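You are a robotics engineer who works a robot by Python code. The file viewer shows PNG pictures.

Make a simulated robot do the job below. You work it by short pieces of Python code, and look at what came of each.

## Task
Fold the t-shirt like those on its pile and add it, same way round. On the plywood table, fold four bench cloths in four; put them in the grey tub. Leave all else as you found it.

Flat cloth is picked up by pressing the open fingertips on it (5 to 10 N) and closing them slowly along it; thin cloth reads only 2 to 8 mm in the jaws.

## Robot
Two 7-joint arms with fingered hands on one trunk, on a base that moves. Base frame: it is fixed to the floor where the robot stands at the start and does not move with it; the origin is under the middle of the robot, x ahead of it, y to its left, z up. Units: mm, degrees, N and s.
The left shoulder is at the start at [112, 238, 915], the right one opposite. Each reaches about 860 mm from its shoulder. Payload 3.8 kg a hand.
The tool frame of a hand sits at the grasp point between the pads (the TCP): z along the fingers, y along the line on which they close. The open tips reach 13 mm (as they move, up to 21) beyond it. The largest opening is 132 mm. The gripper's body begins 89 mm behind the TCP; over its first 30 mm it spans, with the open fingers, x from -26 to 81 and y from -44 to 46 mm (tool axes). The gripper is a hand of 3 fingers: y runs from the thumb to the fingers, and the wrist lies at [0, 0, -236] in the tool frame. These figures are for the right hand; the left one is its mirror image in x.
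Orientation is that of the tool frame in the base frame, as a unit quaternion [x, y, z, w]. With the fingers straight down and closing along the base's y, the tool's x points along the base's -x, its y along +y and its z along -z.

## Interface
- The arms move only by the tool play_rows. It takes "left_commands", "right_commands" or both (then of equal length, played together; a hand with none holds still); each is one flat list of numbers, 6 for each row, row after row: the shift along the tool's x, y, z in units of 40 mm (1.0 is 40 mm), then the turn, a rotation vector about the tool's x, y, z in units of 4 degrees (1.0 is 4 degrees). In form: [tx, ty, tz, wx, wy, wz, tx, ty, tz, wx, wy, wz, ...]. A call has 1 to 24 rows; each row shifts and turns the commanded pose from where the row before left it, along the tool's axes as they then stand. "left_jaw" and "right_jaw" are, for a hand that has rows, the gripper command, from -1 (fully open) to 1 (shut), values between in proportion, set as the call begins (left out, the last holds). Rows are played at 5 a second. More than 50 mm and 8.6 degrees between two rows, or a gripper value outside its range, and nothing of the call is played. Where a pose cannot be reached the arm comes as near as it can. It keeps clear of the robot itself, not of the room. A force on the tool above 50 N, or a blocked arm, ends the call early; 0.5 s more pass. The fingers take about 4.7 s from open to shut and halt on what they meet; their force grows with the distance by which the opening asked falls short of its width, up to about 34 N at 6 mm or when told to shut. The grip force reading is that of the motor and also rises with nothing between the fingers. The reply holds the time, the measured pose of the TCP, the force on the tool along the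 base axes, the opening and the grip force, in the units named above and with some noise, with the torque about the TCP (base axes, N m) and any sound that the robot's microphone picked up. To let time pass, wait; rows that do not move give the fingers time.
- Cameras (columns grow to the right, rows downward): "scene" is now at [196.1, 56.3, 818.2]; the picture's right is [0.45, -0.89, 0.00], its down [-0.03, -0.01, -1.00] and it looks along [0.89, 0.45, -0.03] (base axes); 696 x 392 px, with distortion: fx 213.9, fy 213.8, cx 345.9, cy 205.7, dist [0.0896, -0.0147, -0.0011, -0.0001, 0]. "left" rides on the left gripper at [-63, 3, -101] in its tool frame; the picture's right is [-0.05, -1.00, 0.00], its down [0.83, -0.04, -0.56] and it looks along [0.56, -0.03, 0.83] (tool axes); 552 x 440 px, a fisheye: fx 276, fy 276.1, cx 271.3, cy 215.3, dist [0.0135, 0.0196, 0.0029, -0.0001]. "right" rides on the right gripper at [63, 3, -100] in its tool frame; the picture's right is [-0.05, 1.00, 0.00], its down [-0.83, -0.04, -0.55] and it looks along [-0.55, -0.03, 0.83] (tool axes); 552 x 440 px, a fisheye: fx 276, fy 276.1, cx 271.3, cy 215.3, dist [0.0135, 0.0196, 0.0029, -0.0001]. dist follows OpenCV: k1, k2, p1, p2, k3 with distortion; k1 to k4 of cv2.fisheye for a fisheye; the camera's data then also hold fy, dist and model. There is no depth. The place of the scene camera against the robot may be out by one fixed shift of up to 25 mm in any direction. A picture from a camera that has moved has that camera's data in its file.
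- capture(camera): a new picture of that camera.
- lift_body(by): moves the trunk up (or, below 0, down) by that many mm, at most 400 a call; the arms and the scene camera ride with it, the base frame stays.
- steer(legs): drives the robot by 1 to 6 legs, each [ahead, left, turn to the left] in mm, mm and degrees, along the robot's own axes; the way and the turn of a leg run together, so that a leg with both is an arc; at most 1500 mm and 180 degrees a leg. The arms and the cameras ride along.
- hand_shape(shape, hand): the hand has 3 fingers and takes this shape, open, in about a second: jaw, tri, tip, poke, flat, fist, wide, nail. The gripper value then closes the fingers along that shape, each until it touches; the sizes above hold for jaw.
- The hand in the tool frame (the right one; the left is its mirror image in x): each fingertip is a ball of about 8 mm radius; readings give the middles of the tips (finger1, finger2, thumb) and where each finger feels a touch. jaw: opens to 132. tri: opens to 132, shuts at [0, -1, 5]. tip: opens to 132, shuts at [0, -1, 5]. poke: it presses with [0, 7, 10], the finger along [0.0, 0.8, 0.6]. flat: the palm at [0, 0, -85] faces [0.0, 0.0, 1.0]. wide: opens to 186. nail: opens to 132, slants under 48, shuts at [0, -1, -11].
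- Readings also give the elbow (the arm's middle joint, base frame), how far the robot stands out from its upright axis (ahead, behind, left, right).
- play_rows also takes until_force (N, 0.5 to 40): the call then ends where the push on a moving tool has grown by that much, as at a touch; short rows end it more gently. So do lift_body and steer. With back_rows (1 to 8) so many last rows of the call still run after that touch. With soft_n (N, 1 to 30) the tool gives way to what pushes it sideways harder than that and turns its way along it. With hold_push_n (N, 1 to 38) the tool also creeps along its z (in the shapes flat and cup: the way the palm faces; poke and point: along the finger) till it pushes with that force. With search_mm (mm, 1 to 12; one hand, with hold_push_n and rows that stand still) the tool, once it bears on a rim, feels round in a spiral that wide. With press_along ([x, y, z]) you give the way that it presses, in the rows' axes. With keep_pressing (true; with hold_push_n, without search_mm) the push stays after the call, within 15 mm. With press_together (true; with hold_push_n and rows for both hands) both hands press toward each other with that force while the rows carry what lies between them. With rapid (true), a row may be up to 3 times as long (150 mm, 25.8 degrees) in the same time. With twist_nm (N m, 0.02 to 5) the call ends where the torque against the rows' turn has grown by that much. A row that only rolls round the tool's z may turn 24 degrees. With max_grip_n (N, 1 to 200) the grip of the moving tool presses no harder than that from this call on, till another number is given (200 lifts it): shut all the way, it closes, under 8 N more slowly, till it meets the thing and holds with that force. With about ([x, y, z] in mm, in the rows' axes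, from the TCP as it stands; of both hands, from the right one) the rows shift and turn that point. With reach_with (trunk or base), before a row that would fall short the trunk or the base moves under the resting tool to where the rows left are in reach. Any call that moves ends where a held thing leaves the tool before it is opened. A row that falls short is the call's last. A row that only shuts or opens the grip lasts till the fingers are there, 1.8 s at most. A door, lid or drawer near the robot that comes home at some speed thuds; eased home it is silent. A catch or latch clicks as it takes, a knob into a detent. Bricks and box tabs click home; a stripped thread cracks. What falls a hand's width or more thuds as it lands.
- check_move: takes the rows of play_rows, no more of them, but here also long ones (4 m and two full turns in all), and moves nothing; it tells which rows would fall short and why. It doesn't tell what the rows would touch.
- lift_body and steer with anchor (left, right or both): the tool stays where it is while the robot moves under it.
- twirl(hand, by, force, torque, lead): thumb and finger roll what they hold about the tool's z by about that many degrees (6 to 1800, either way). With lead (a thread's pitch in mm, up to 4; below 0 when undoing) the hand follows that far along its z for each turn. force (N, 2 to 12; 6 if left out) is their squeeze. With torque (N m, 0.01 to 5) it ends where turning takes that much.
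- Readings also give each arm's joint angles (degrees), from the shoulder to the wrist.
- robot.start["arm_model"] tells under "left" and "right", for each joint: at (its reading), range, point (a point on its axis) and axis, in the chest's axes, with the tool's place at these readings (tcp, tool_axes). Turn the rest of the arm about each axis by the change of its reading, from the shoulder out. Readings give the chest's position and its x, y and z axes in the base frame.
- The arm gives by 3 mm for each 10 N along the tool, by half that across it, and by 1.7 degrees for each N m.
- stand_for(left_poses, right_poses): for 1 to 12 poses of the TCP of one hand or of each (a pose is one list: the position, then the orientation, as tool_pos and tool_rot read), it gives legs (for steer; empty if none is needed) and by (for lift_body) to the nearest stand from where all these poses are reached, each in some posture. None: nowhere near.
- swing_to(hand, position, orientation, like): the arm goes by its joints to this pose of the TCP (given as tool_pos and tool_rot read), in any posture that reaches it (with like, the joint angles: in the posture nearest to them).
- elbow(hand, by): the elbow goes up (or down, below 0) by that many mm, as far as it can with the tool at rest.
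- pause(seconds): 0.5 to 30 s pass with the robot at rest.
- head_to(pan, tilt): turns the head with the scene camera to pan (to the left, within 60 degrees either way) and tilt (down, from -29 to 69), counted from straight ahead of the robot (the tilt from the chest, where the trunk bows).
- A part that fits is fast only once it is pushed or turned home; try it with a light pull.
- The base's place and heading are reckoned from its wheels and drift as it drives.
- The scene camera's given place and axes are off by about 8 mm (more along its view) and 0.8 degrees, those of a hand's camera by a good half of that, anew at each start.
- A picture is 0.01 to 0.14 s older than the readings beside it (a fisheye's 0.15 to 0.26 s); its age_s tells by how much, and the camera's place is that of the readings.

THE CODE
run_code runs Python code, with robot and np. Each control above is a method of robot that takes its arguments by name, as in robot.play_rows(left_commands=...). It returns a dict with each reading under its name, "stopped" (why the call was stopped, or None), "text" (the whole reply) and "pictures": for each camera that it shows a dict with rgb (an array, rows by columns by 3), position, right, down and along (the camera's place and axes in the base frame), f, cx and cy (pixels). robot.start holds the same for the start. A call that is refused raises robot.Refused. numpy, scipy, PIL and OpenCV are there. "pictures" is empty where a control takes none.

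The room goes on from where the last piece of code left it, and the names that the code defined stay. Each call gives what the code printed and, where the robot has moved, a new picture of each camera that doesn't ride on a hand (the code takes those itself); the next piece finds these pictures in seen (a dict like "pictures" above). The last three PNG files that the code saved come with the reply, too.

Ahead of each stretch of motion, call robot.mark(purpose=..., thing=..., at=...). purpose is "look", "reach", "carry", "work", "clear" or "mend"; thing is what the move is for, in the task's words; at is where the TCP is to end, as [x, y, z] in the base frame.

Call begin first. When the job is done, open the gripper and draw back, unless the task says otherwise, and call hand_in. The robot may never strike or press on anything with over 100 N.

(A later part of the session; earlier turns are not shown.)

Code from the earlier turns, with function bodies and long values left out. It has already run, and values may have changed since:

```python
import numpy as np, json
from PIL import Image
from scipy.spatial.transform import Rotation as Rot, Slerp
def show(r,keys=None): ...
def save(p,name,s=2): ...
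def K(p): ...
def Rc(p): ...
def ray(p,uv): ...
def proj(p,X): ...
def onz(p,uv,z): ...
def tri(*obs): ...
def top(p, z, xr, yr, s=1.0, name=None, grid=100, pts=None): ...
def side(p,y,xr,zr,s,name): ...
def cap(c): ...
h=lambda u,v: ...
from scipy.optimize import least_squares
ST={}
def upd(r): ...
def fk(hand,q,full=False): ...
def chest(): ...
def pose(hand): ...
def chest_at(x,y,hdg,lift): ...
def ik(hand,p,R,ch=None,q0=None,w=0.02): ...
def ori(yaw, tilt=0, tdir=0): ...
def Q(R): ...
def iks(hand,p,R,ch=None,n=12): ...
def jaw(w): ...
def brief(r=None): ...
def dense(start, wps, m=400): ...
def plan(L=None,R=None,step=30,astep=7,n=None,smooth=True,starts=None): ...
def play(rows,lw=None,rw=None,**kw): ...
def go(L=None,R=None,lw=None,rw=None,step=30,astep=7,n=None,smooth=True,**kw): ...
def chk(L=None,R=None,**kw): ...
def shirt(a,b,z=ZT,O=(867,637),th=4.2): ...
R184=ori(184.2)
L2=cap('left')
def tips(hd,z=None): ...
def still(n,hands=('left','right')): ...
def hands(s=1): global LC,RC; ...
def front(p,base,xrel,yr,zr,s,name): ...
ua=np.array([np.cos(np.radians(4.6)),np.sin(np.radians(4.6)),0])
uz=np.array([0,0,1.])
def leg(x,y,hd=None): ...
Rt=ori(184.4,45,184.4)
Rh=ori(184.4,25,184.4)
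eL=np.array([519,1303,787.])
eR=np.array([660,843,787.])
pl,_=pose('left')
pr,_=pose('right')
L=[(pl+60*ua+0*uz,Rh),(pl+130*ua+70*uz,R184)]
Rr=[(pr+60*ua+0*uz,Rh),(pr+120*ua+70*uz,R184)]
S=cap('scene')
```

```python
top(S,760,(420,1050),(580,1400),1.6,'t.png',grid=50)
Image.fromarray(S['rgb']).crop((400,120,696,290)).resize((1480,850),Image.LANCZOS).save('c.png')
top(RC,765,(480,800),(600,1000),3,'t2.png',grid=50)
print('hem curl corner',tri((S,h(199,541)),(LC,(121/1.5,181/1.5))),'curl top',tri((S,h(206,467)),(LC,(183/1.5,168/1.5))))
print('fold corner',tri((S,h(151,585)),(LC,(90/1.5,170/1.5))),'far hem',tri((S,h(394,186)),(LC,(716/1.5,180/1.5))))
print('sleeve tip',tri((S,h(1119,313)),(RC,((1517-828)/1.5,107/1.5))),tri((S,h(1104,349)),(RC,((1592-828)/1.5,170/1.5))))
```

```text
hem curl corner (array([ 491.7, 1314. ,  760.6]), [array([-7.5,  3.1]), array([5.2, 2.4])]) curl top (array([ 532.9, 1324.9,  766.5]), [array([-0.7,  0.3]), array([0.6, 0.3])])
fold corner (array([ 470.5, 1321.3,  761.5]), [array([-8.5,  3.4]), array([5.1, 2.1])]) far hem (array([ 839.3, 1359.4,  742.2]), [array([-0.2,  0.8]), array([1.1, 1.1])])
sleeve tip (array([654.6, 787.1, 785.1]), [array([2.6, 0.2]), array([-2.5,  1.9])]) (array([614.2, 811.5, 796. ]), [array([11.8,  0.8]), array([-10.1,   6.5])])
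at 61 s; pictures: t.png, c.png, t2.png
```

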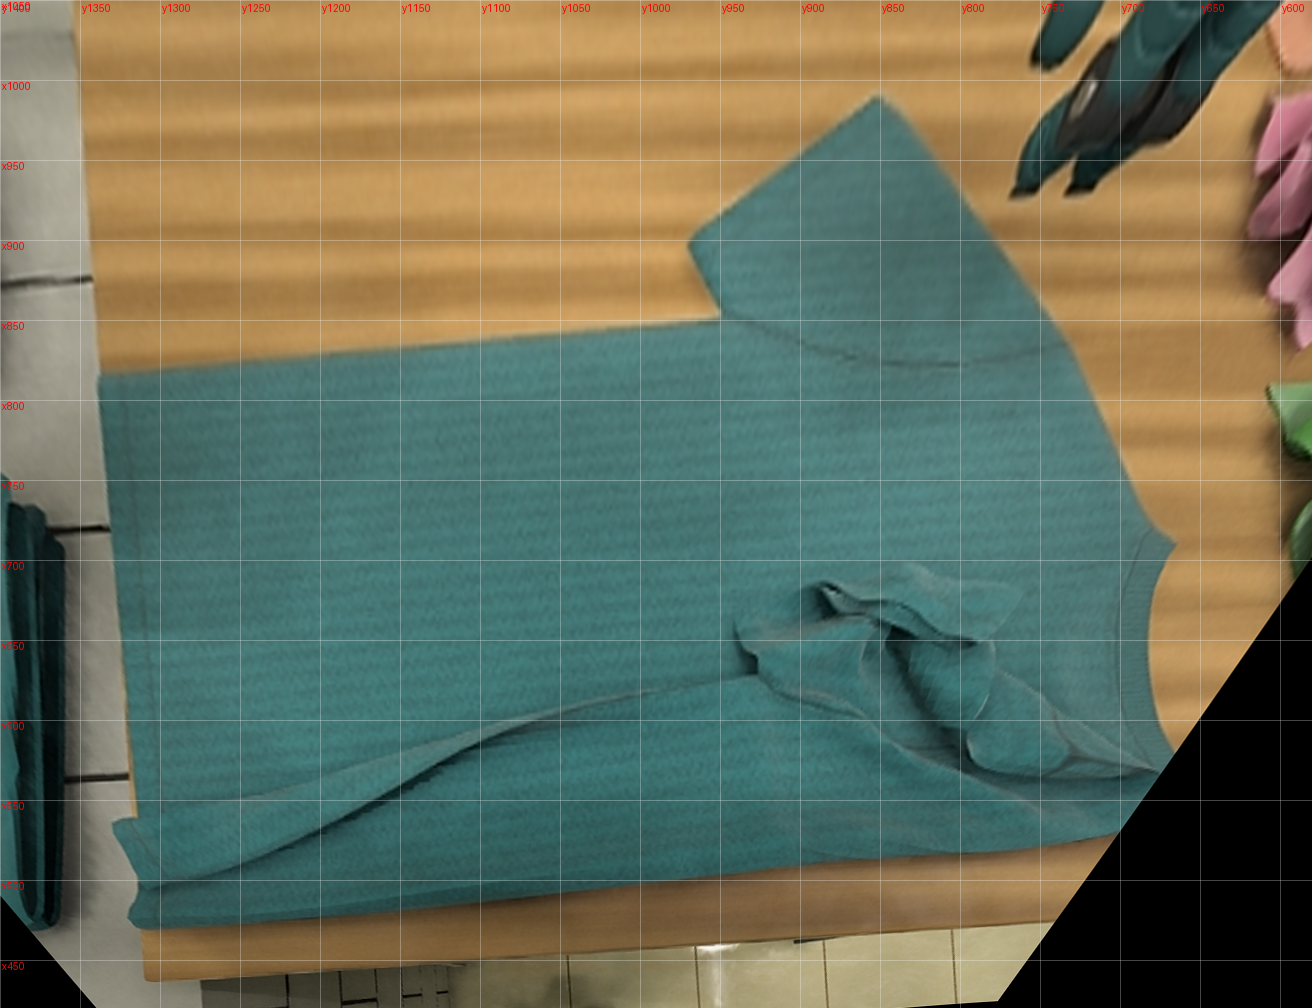

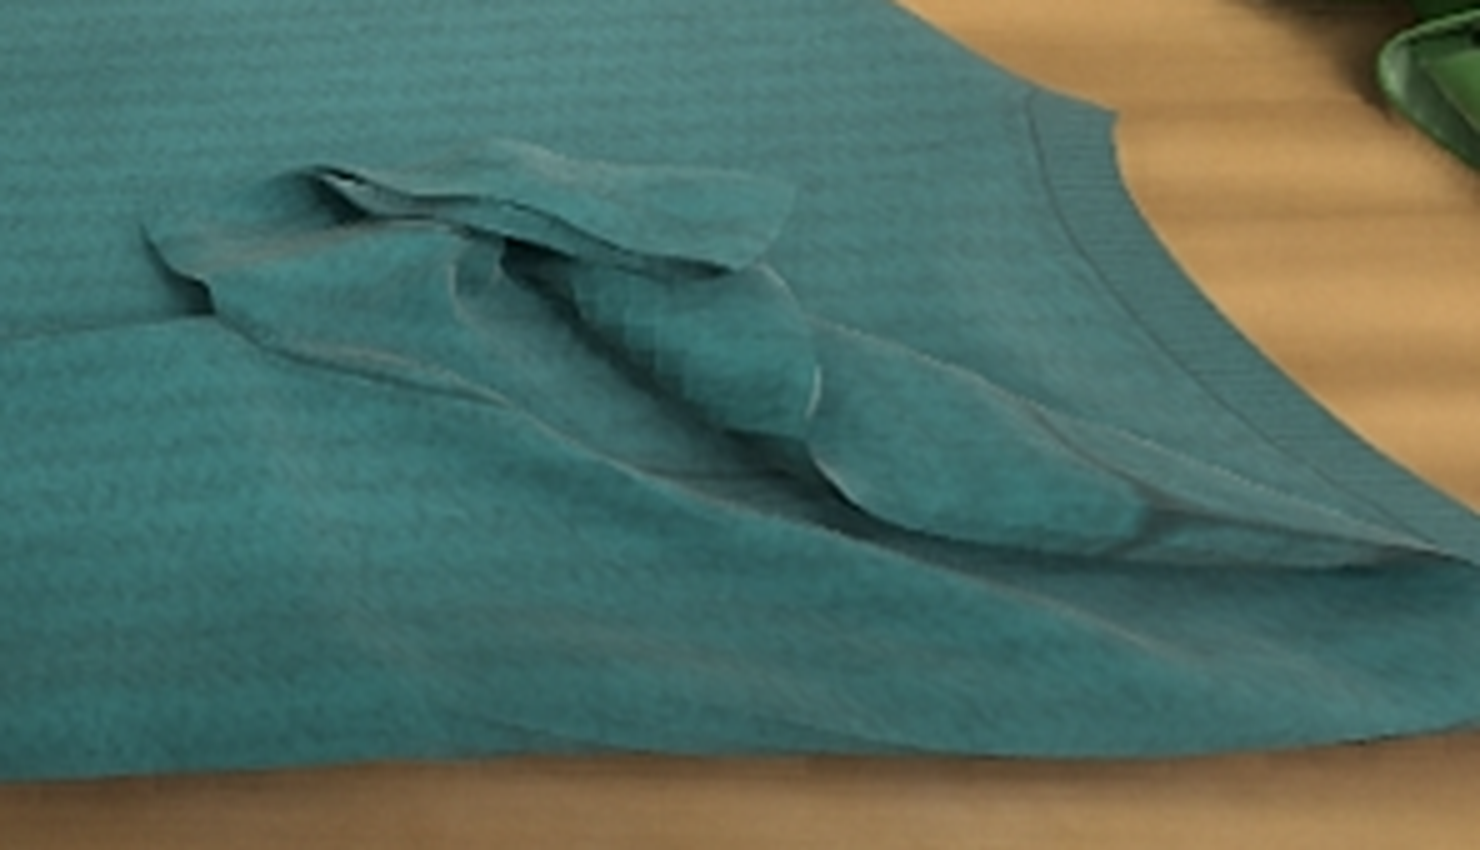

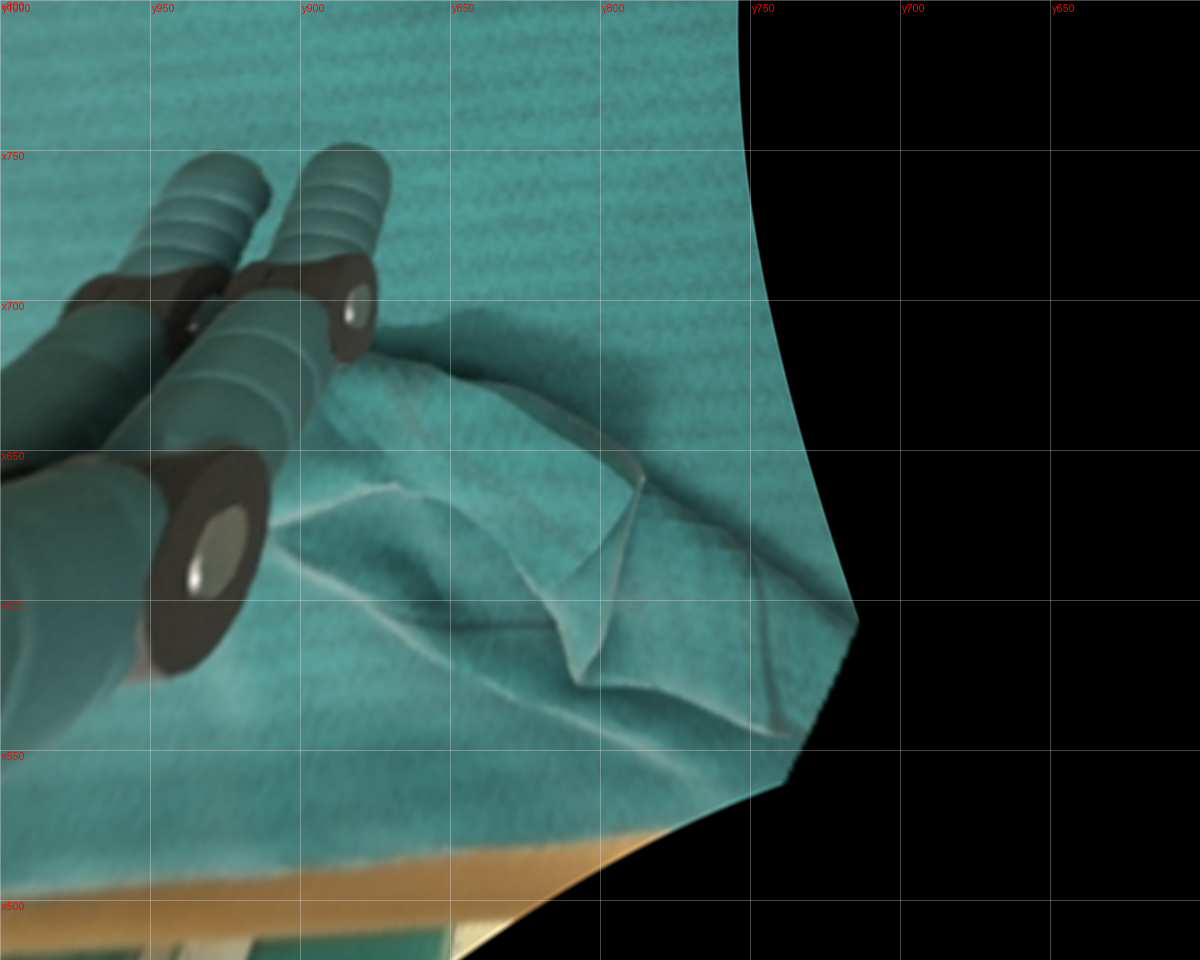

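```python
RLs=ori(274.4); RRs=ori(80)
sL=np.array([481,1266,774.]); sR=np.array([556,818,776.])
robot.mark(purpose='work',thing='t-shirt',at=[610,1276,774])
L=[(sL+[15,0,55],RLs),(sL,RLs)]; Rr=[(sR+[10,0,70],RRs),(sR,RRs)]
chk(L,Rr,step=30,astep=8)
print(ik('left',sL,RLs),ik('right',sR,RRs))
```

```text
every row is in reach
left fingertips at the last pose, as now bent (base frame): [[470.0, 1243.0, 767.0], [494.0, 1245.0, 768.0], [479.0, 1291.0, 769.0]]
right fingertips at the last pose, as now bent (base frame): [[548.0, 842.0, 772.0], [571.0, 838.0, 772.0], [551.0, 793.0, 773.0]]
(array([  37.,   61.,  -61.,  135., -127.,   87.,  169.]), 0.0) (array([ 43.,  65., -62., 126.,  60., -81.,  -9.]), 0.0)
at 61 s; pictures: scene
```

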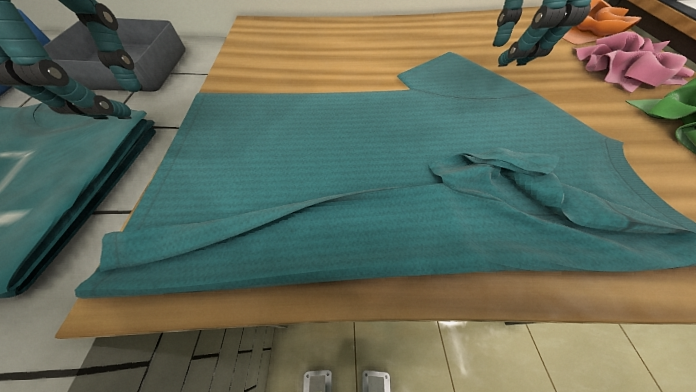

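```python
r=go(L,Rr,lw=66,rw=66,step=30,astep=8); brief()
hands(); S=cap('scene'); save(S,'s.png')
```

```text
t 64.9 stopped None base [241.4, 1045.4, 2.4] trunk [-482.0, 0.0]
  left [481.5, 1267.1, 772.7] F [0.1, -0.4, 0.0] w 65.8 g 0.0 q [36, 61, -61, 134, -128, 87, 168]
  right [556.1, 818.1, 776.8] F [-0.3, -0.3, 0.4] w 65.4 g 0.1 q [59, 69, -81, 126, 64, -70, -3]
at 65 s; pictures: scene, h.png, s.png
```

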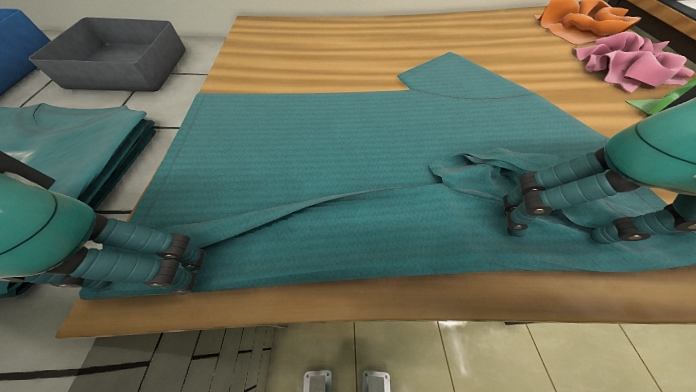

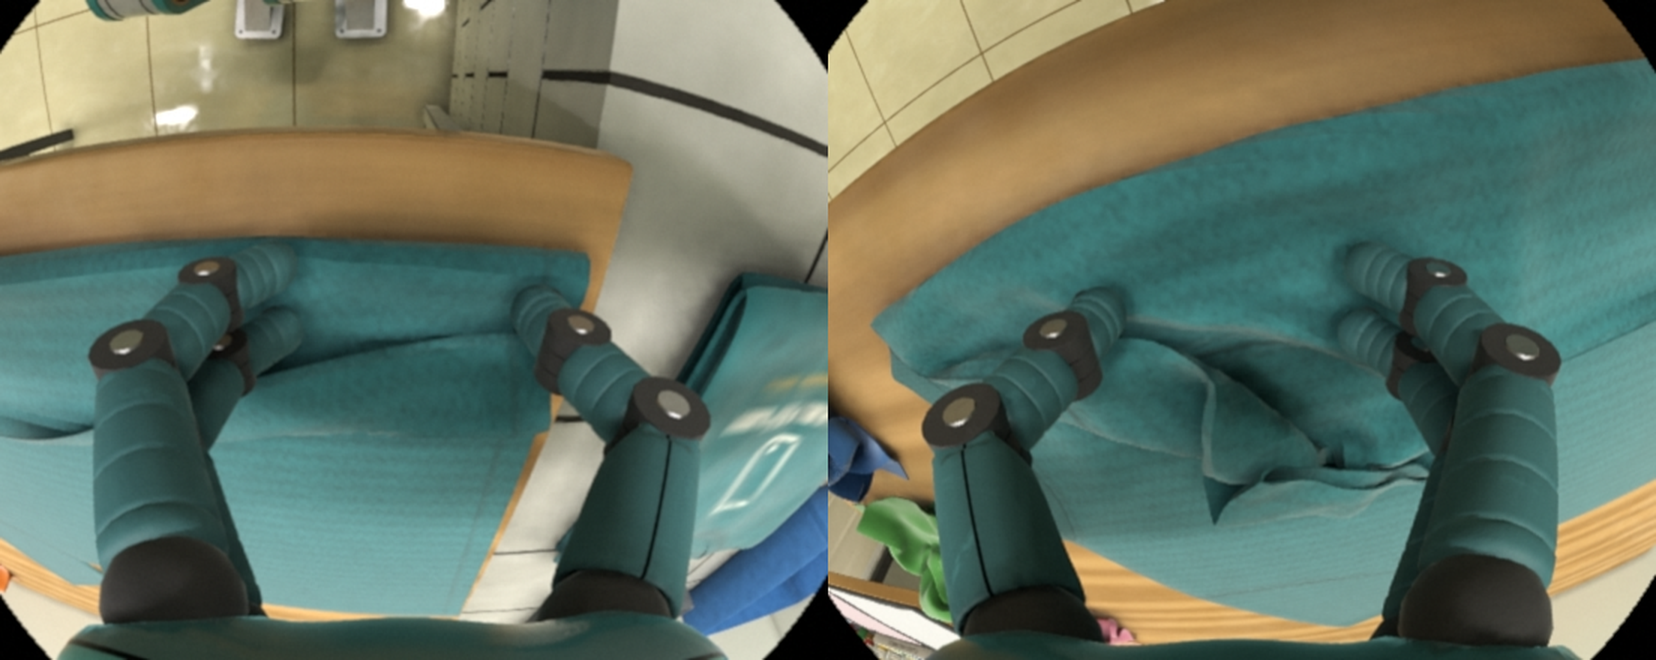

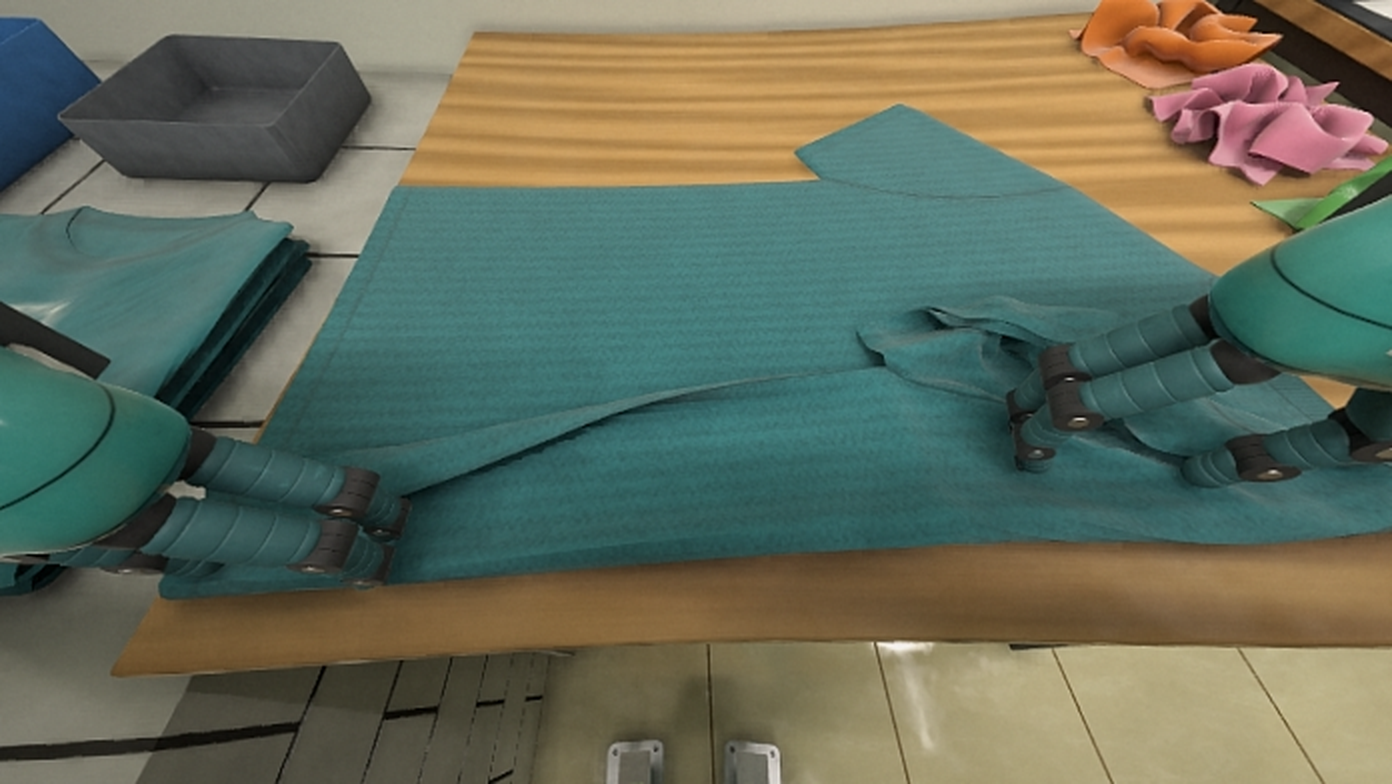

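```python
pl,_=pose('left'); pr,_=pose('right')
d=np.array([np.cos(np.radians(-5)),np.sin(np.radians(-5)),0])
L=[(pl+60*ua,RLs),(pl+125*ua,RLs),(pl+165*ua+35*uz,RLs)]
Rr=[(pr+100*d,RRs),(pr+210*d-2*uz,RRs),(pr+245*d+40*uz,RRs)]
r=go(L,Rr,step=16); brief()
hands(); S=cap('scene'); save(S,'s.png')
```

```text
t 69.0 stopped None base [241.5, 1045.4, 2.4] trunk [-482.0, 0.0]
  left [645.5, 1279.6, 807.5] F [0.3, 0.1, 0.1] w 66.0 g 0.0 q [52, 54, -56, 106, -113, 88, 149]
  right [799.6, 798.0, 817.9] F [-0.5, -0.5, 0.3] w 65.5 g 0.0 q [73, 50, -75, 69, 85, -75, -44]
at 69 s; pictures: scene, h.png, s.png
```

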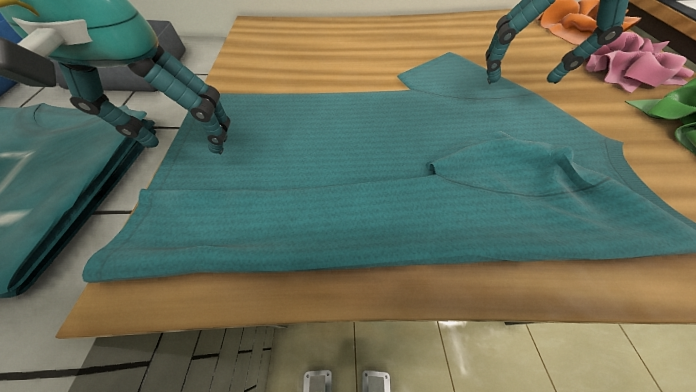

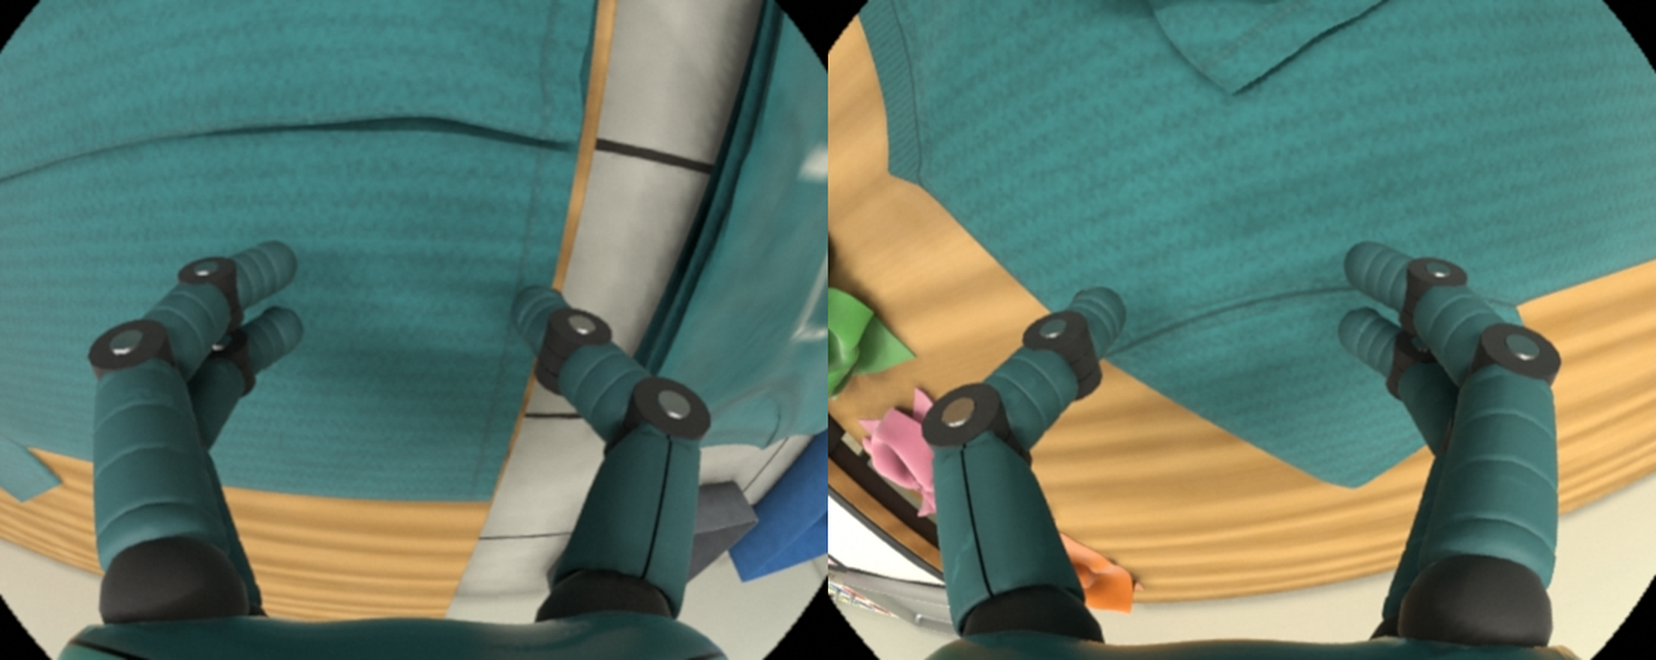

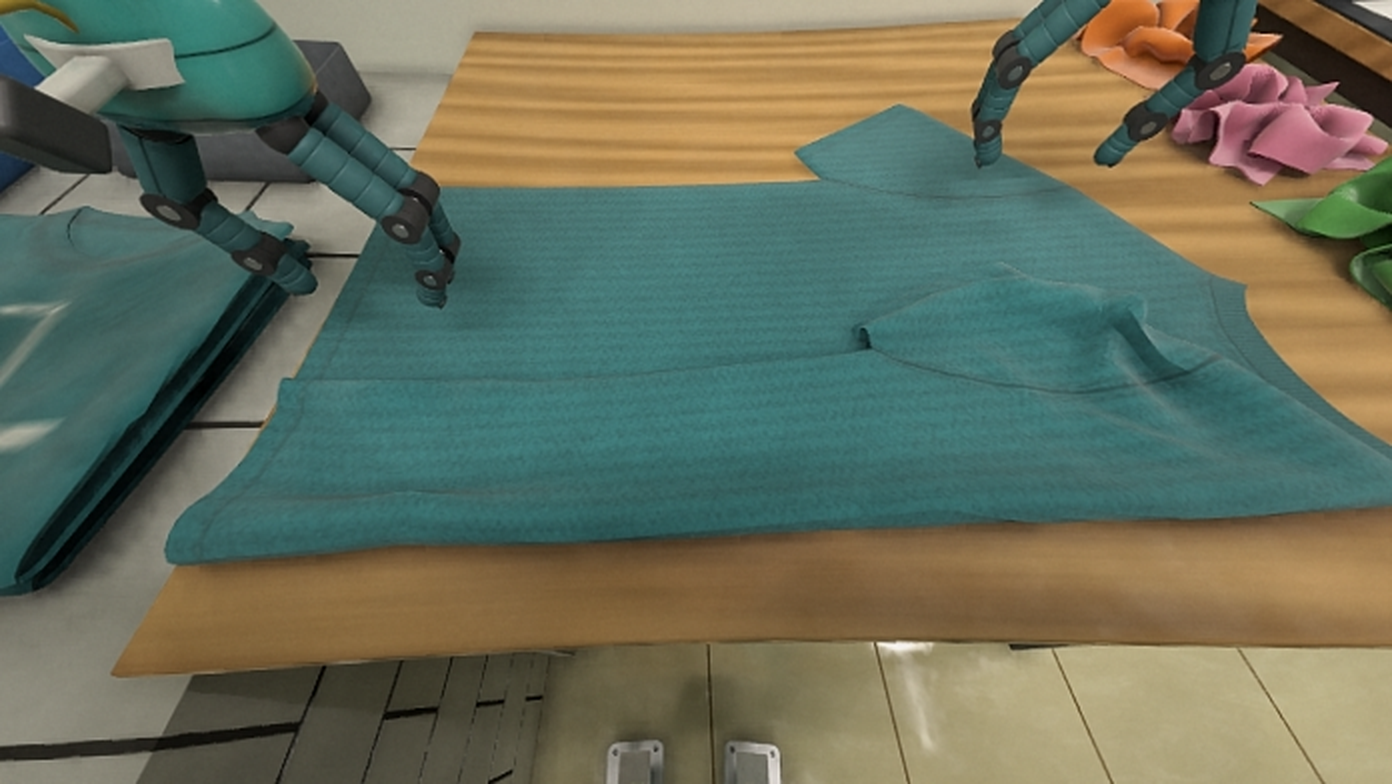

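```python
hl=lambda u,v:(u/1.5,v/1.5); hr=lambda u,v:((u-828)/1.5,v/1.5)
cor=[(onz(LC,hl(492,501),751)[0],h(394,186)),
     (onz(RC,hr(1353,488),751)[0],h(898,104)),
     (onz(RC,hr(889,174),751)[0],h(1247,285)),
     (onz(RC,hr(1517,303),751)[0],h(818,179)),
     (tips('left')[2],h(302,281)),(tips('right')[2],h(1108,155)),
     (np.array([431,1337,749.]),h(109,672))]
for X,uv in cor: print(X.round(),onz(S,uv,X[2])[0].round())
def adj(p,x):
    q=dict(p); M=Rc(p); q['position']=p['position']+M.T@x[:3]
    M2=Rot.from_rotvec(np.radians(x[3:6])).as_matrix()@M; q['right'],q['down'],q['along']=M2; return q
def fitcal(sets):
    def f(x):
        res=[ (proj(adj(p,x),X)[0]-np.array(uv))/1.5 for p,c in sets for X,uv in c]
        return np.r_[np.concatenate(res),x[:3]/15,x[3:]/0.8]
    s=least_squares(f,np.zeros(6)); return s.x,s.fun
CAL,res=fitcal([(S,cor)]); print(CAL.round(2),res.round(1))
Sa=adj(S,CAL); print(Sa['position']-S['position'])
top(Sa,753,(420,1050),(580,1400),1.6,'t.png',grid=50)
```

```text
[ 831. 1365.  751.] [ 829. 1350.  751.]
[1012.  840.  751.] [1009.  844.  751.]
[723. 640. 751.] [720. 649. 751.]
[870. 941. 751.] [867. 946. 751.]
[ 642. 1322.  803.] [ 643. 1303.  803.]
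[792. 757. 814.] [782. 767. 814.]
[ 431. 1337.  749.] [ 438. 1322.  749.]
[ -6.93   2.66 -11.95  -0.    -0.15  -0.08] [-0.3  0.6  1.   1.4 -0.9 -0.8  2.2  0.7 -1.9  0.5  0.4 -0.6  0.5 -0.6
 -0.5  0.2 -0.8 -0.  -0.2 -0.1]
[-8.87305097  6.54715967  8.73317892]
at 69 s; pictures: t.png
```

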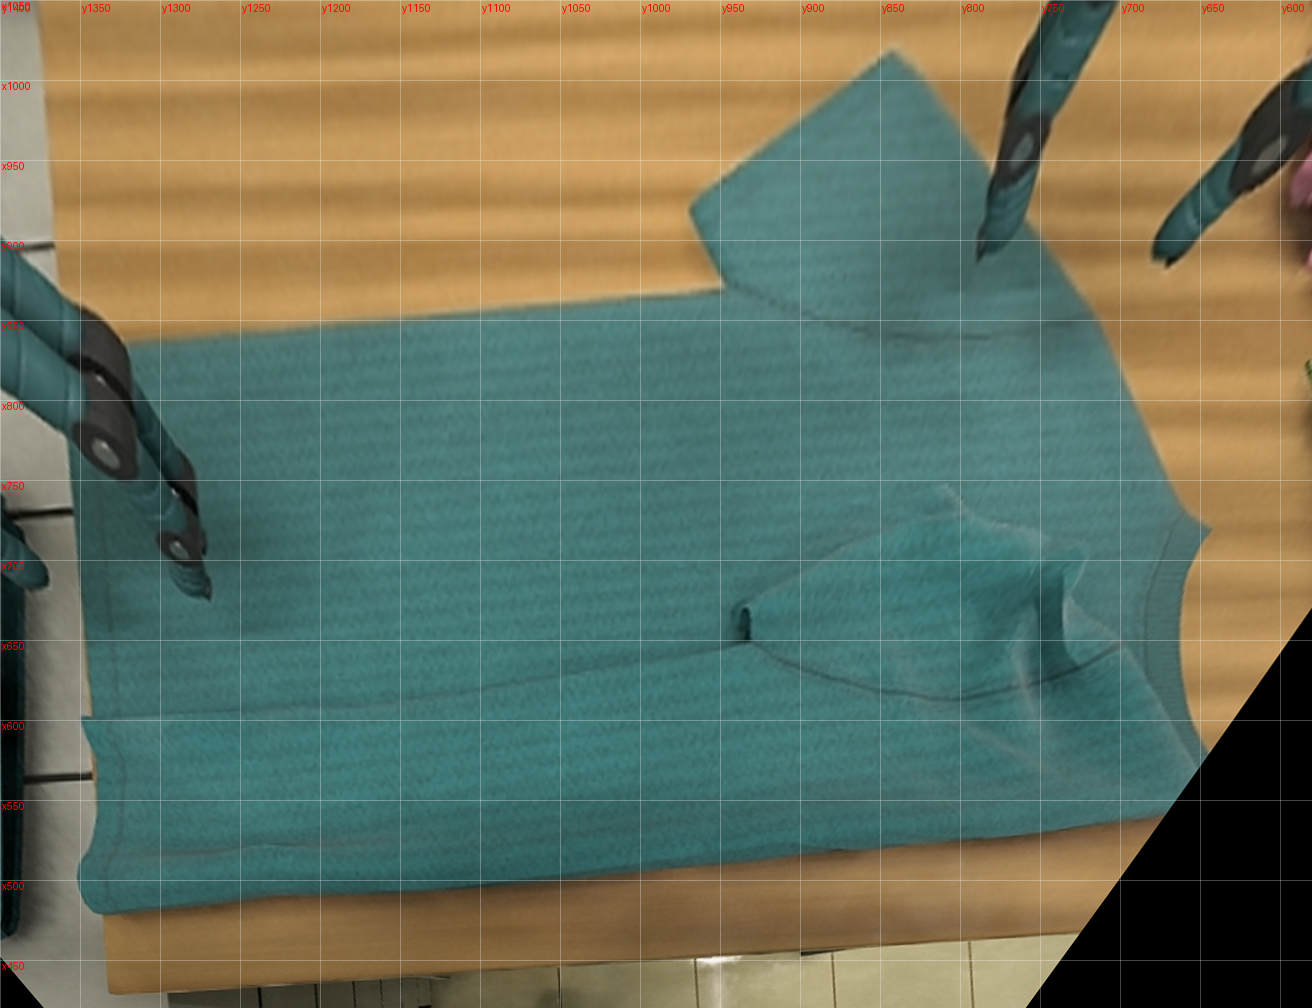

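```python
robot.mark(purpose='mend',thing='t-shirt',at=[495,1240,770])
RRb=ori(94.4)
a=np.array([541,1243,770.]); b=np.array([583,800,770.5])
r=go([(a+[10,3,35],RLs),(a,RLs)],[(b+[25,0,45],RRb),(b,RRb)],step=25); brief()
r=go([(a-46*ua,RLs),(a-46*ua+25*uz,RLs),(a+30*ua+70*uz,RLs)],[(b-48*ua,RRb),(b-48*ua+25*uz,RRb),(b+60*ua+80*uz,RRb)],step=11,smooth=False); brief()
def scene(z=753,xr=(420,1050),yr=(580,1400),s=1.6,big=False):
    global S
    S=adj(cap('scene'),CAL)
    if big: save(S,'s.png')
    top(S,z,xr,yr,s,'t.png',grid=50)
scene(big=True); hands()
```

```text
t 71.5 stopped None base [241.5, 1045.4, 2.4] trunk [-482.0, 0.0]
  left [540.5, 1242.9, 771.1] F [0.2, 0.1, 0.0] w 66.0 g 0.1 q [43, 54, -60, 123, -123, 88, 164]
  right [583.5, 798.6, 770.9] F [-0.1, -0.2, -0.1] w 65.5 g 0.0 q [59, 70, -81, 120, 67, -67, -24]
t 75.5 stopped None base [241.5, 1045.4, 2.4] trunk [-482.0, 0.0]
  left [571.2, 1245.0, 839.4] F [0.3, -0.1, 0.4] w 65.9 g 0.0 q [51, 56, -55, 124, -113, 94, 164]
  right [642.2, 803.9, 850.6] F [-0.3, -0.3, 0.3] w 65.5 g 0.0 q [69, 71, -76, 115, 81, -74, -31]
at 75 s; pictures: scene, s.png, t.png, h.png
```

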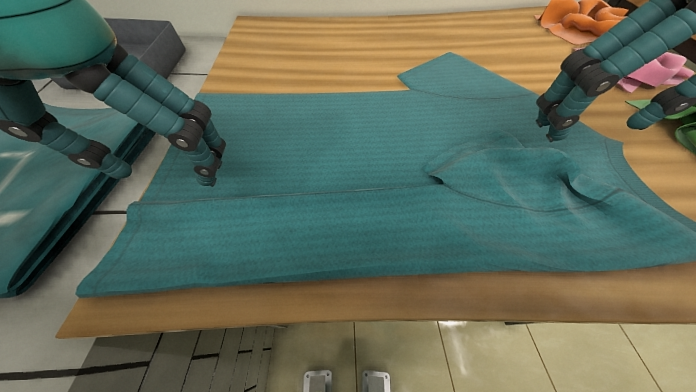

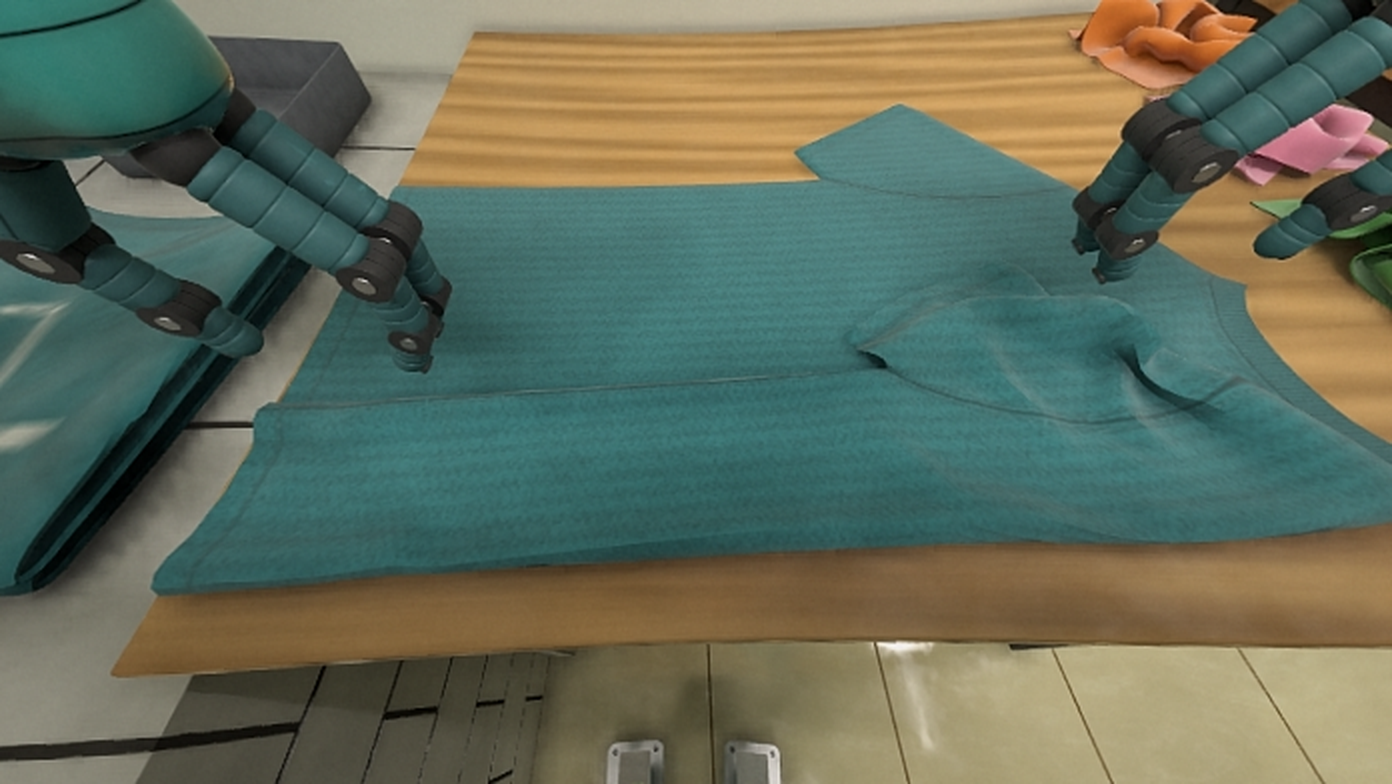

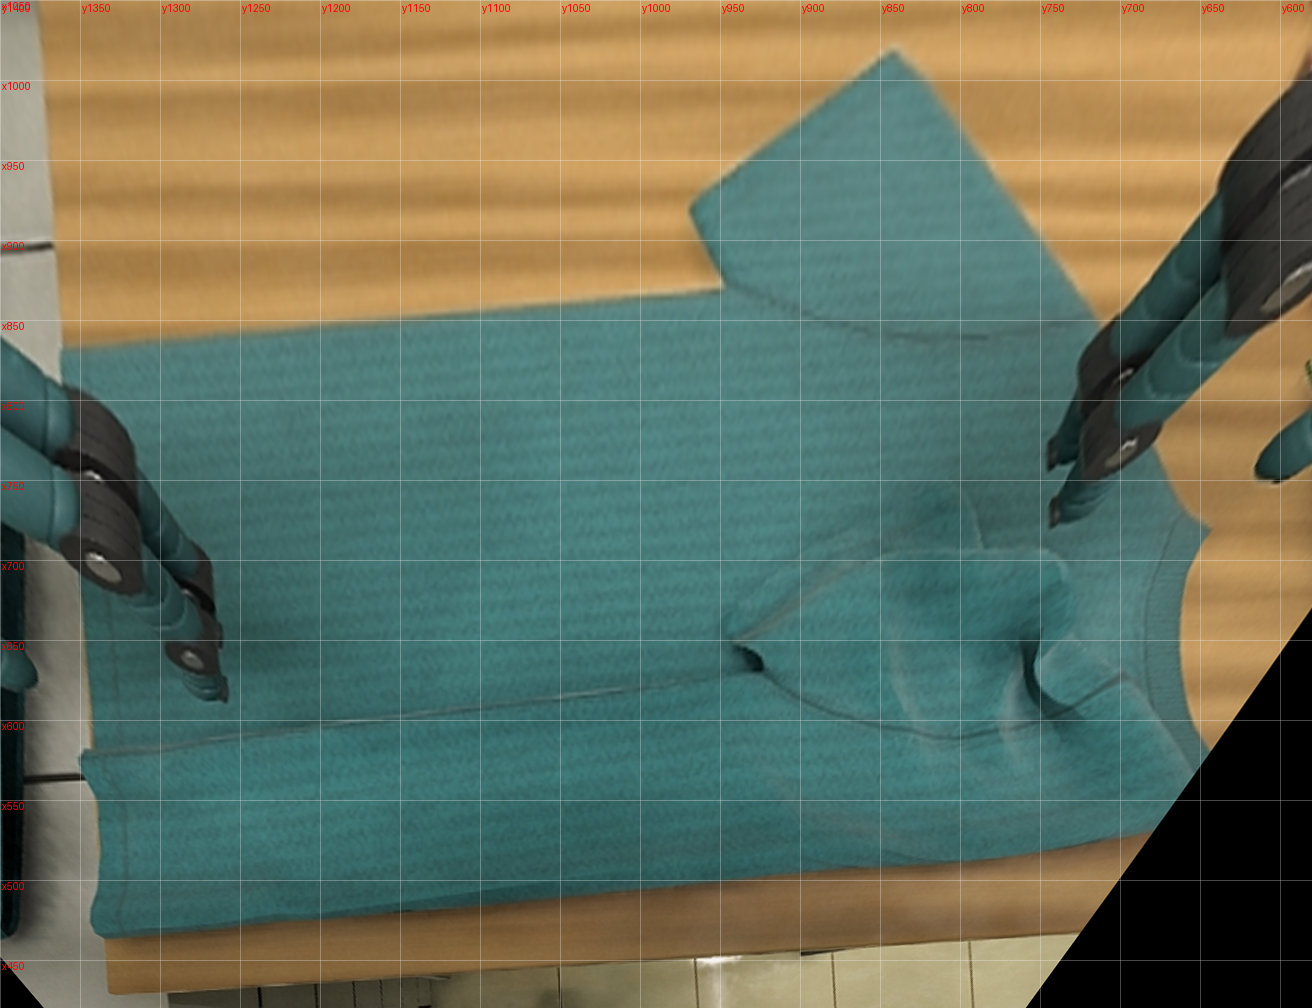

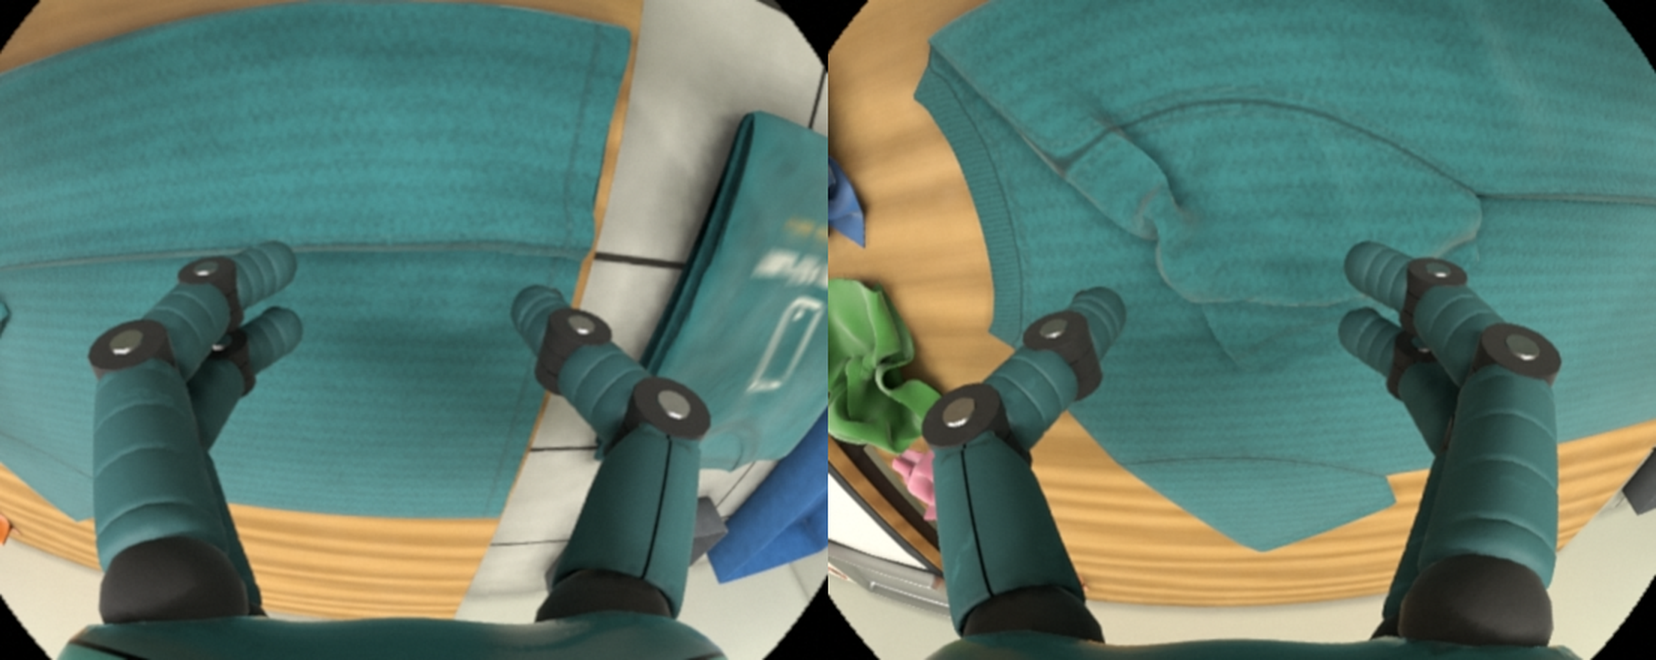

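```python
Lx=dict(L2); Lx['position']=L2['position']+np.array([493.8,1301.9,812.5])-np.array([591.0,1306.4,844.4])
for uv,y in (((105,440),1060),((95,400),1060),((60,375),1060),((112,560),1050),((215,285),1170),((160,325),1170),((110,370),1170),((262,235),1170)):
    d=ray(Lx,hl(*uv))[0]; X=Lx['position']+d*(y-Lx['position'][1])/d[1]; print(uv,(X-[241,0,0]).round())
g=np.array([965,862,763.])
for bx in (241,270,300):
    for lift in (0,-60,-120):
        print(bx,lift,ik('right',g,R184,chest_at(bx,1045,2.4,lift)))
print(robot.stand_for(right_poses=[list(g)+Q(R184)],left_poses=[[805,1330,763]+Q(R184)]))
```

```text
(105, 440) [  -8. 1060.  711.]
(95, 400) [ -50. 1060.  665.]
(60, 375) [-122. 1060.  640.]
(112, 560) [  52. 1050.  819.]
(215, 285) [  86. 1170.  591.]
(160, 325) [  64. 1170.  663.]
(110, 370) [  51. 1170.  724.]
(262, 235) [  94. 1170.  466.]
241 0 (array([  80.,   18.,  -79.,   13.,   92.,  -64., -172.]), 78.0)
241 -60 (array([  91.,   22.,  -77.,   13.,   91.,  -72., -172.]), 48.4)
241 -120 (array([ 102.,   26.,  -76.,   14.,   91.,  -80., -172.]), 23.5)
270 0 (array([  80.,   18.,  -79.,   13.,   92.,  -66., -172.]), 55.5)
270 -60 (array([  91.,   22.,  -76.,   14.,   91.,  -75., -172.]), 25.9)
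270 -120 (array([ 102.,   26.,  -72.,   15.,   88.,  -83., -172.]), 0.9)
300 0 (array([  79.,   18.,  -78.,   13.,   91.,  -68., -172.]), 32.5)
300 -60 (array([  90.,   22.,  -74.,   14.,   89.,  -77., -172.]), 2.7)
300 -120 (array([  97.,   40.,  -72.,   46.,   87.,  -84., -155.]), 0.0)
{'stopped': None, 'text': 'legs: [[150.0, -75.0, 0.0]]\nby: -100.0', 'legs': [[150.0, -75.0, 0.0]], 'by': -100.0, 'pictures': {}}
at 75 s; pictures: scene
```

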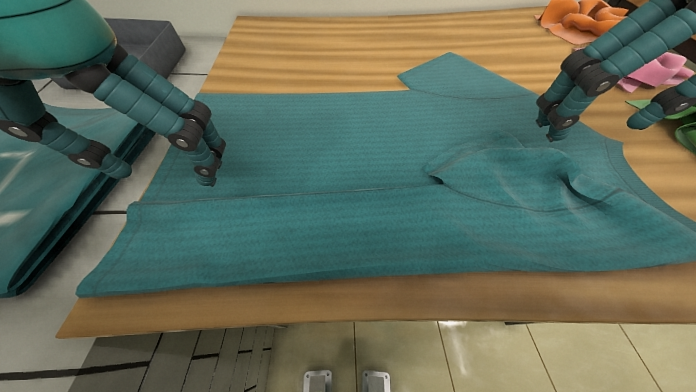

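```python
robot.mark(purpose='reach',thing='t-shirt',at=[964,862,764])
r=upd(robot.steer(legs=[leg(305,1050)])); brief()
r=upd(robot.lift_body(by=-90)); brief(); print(ST['chest position'],ST['chest axes'])
R4=ori(4.5)
L=[(np.array([800,1333,830.]),R184)]; Rr=[(np.array([955,862,830.]),R4)]
pl,_=pose('left'); pr,_=pose('right'); print(pl,pr)
```

```text
t 77.0 stopped None base [307.4, 1047.3, 2.3] trunk [-482.0, -1.0]
  left [636.4, 1248.6, 839.3] F [0.1, -0.1, 0.1] w 65.9 g 0.0 q [51, 56, -55, 124, -113, 94, 164]
  right [706.1, 806.7, 851.0] F [-0.4, -0.2, -0.2] w 65.5 g 0.1 q [69, 71, -76, 115, 81, -74, -31]
t 78.7 stopped None base [307.7, 1047.3, 2.3] trunk [-392.0, 89.0]
  left [635.7, 1247.0, 762.9] F [-7.2, 0.2, 33.1] w 65.8 g 0.1 q [52, 54, -35, 137, -117, 110, 167]
  right [705.9, 806.9, 765.0] F [-1.3, -0.9, 5.7] w 65.8 g 0.1 q [63, 77, -49, 128, 76, -85, -27]
[339.7, 1048.7, 1092.8] [[0.9079, 0.0376, -0.4176], [-0.0411, 0.9992, 0.0006], [0.4173, 0.0166, 0.9086]]
[ 635.7 1247.   762.9] [705.9 806.9 765. ]
at 79 s; pictures: scene
```

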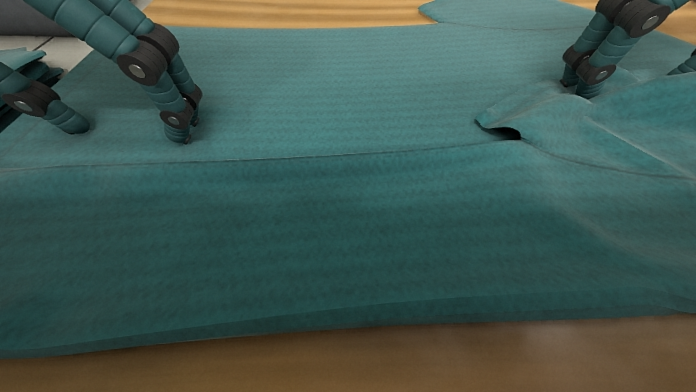

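```python
pl,Rl=pose('left'); pr,Rr_=pose('right')
L=[(pl+[0,0,45],RLs),(np.array([740,1300,835.]),ori(225)),(np.array([803,1333,825.]),R184)]
Rr=[(pr+[0,0,50],RRb),(np.array([850,840,840.]),ori(45)),(np.array([958,862,825.]),R4)]
chk(L,Rr,step=25,astep=7)
r=go(L,Rr,lw=32,rw=32,step=25,astep=7); brief(); hands()
top(LC,751,(680,900),(1230,1400),3,'t.png',grid=50,pts=tips('left'))
top(RC,751,(820,1060),(740,1000),3,'t2.png',grid=50,pts=tips('right'))
```

```text
every row is in reach
left fingertips at the last pose, as now bent (base frame): [[764.0, 1343.0, 807.0], [765.0, 1319.0, 807.0], [848.0, 1337.0, 807.0]]
right fingertips at the last pose, as now bent (base frame): [[999.0, 875.0, 815.0], [1001.0, 851.0, 815.0], [917.0, 857.0, 817.0]]
t 82.7 stopped None base [307.7, 1047.3, 2.3] trunk [-392.0, 89.0]
  left [805.6, 1333.9, 811.1] F [0.5, 0.0, 0.2] w 30.8 g 0.0 q [76, 67, -46, 102, -100, 95, 51]
  right [960.2, 860.1, 820.5] F [-0.1, -0.3, -0.1] w 32.2 g 0.1 q [93, 44, -50, 60, 71, -97, 30]
at 83 s; pictures: scene, h.png, t.png, t2.png
```

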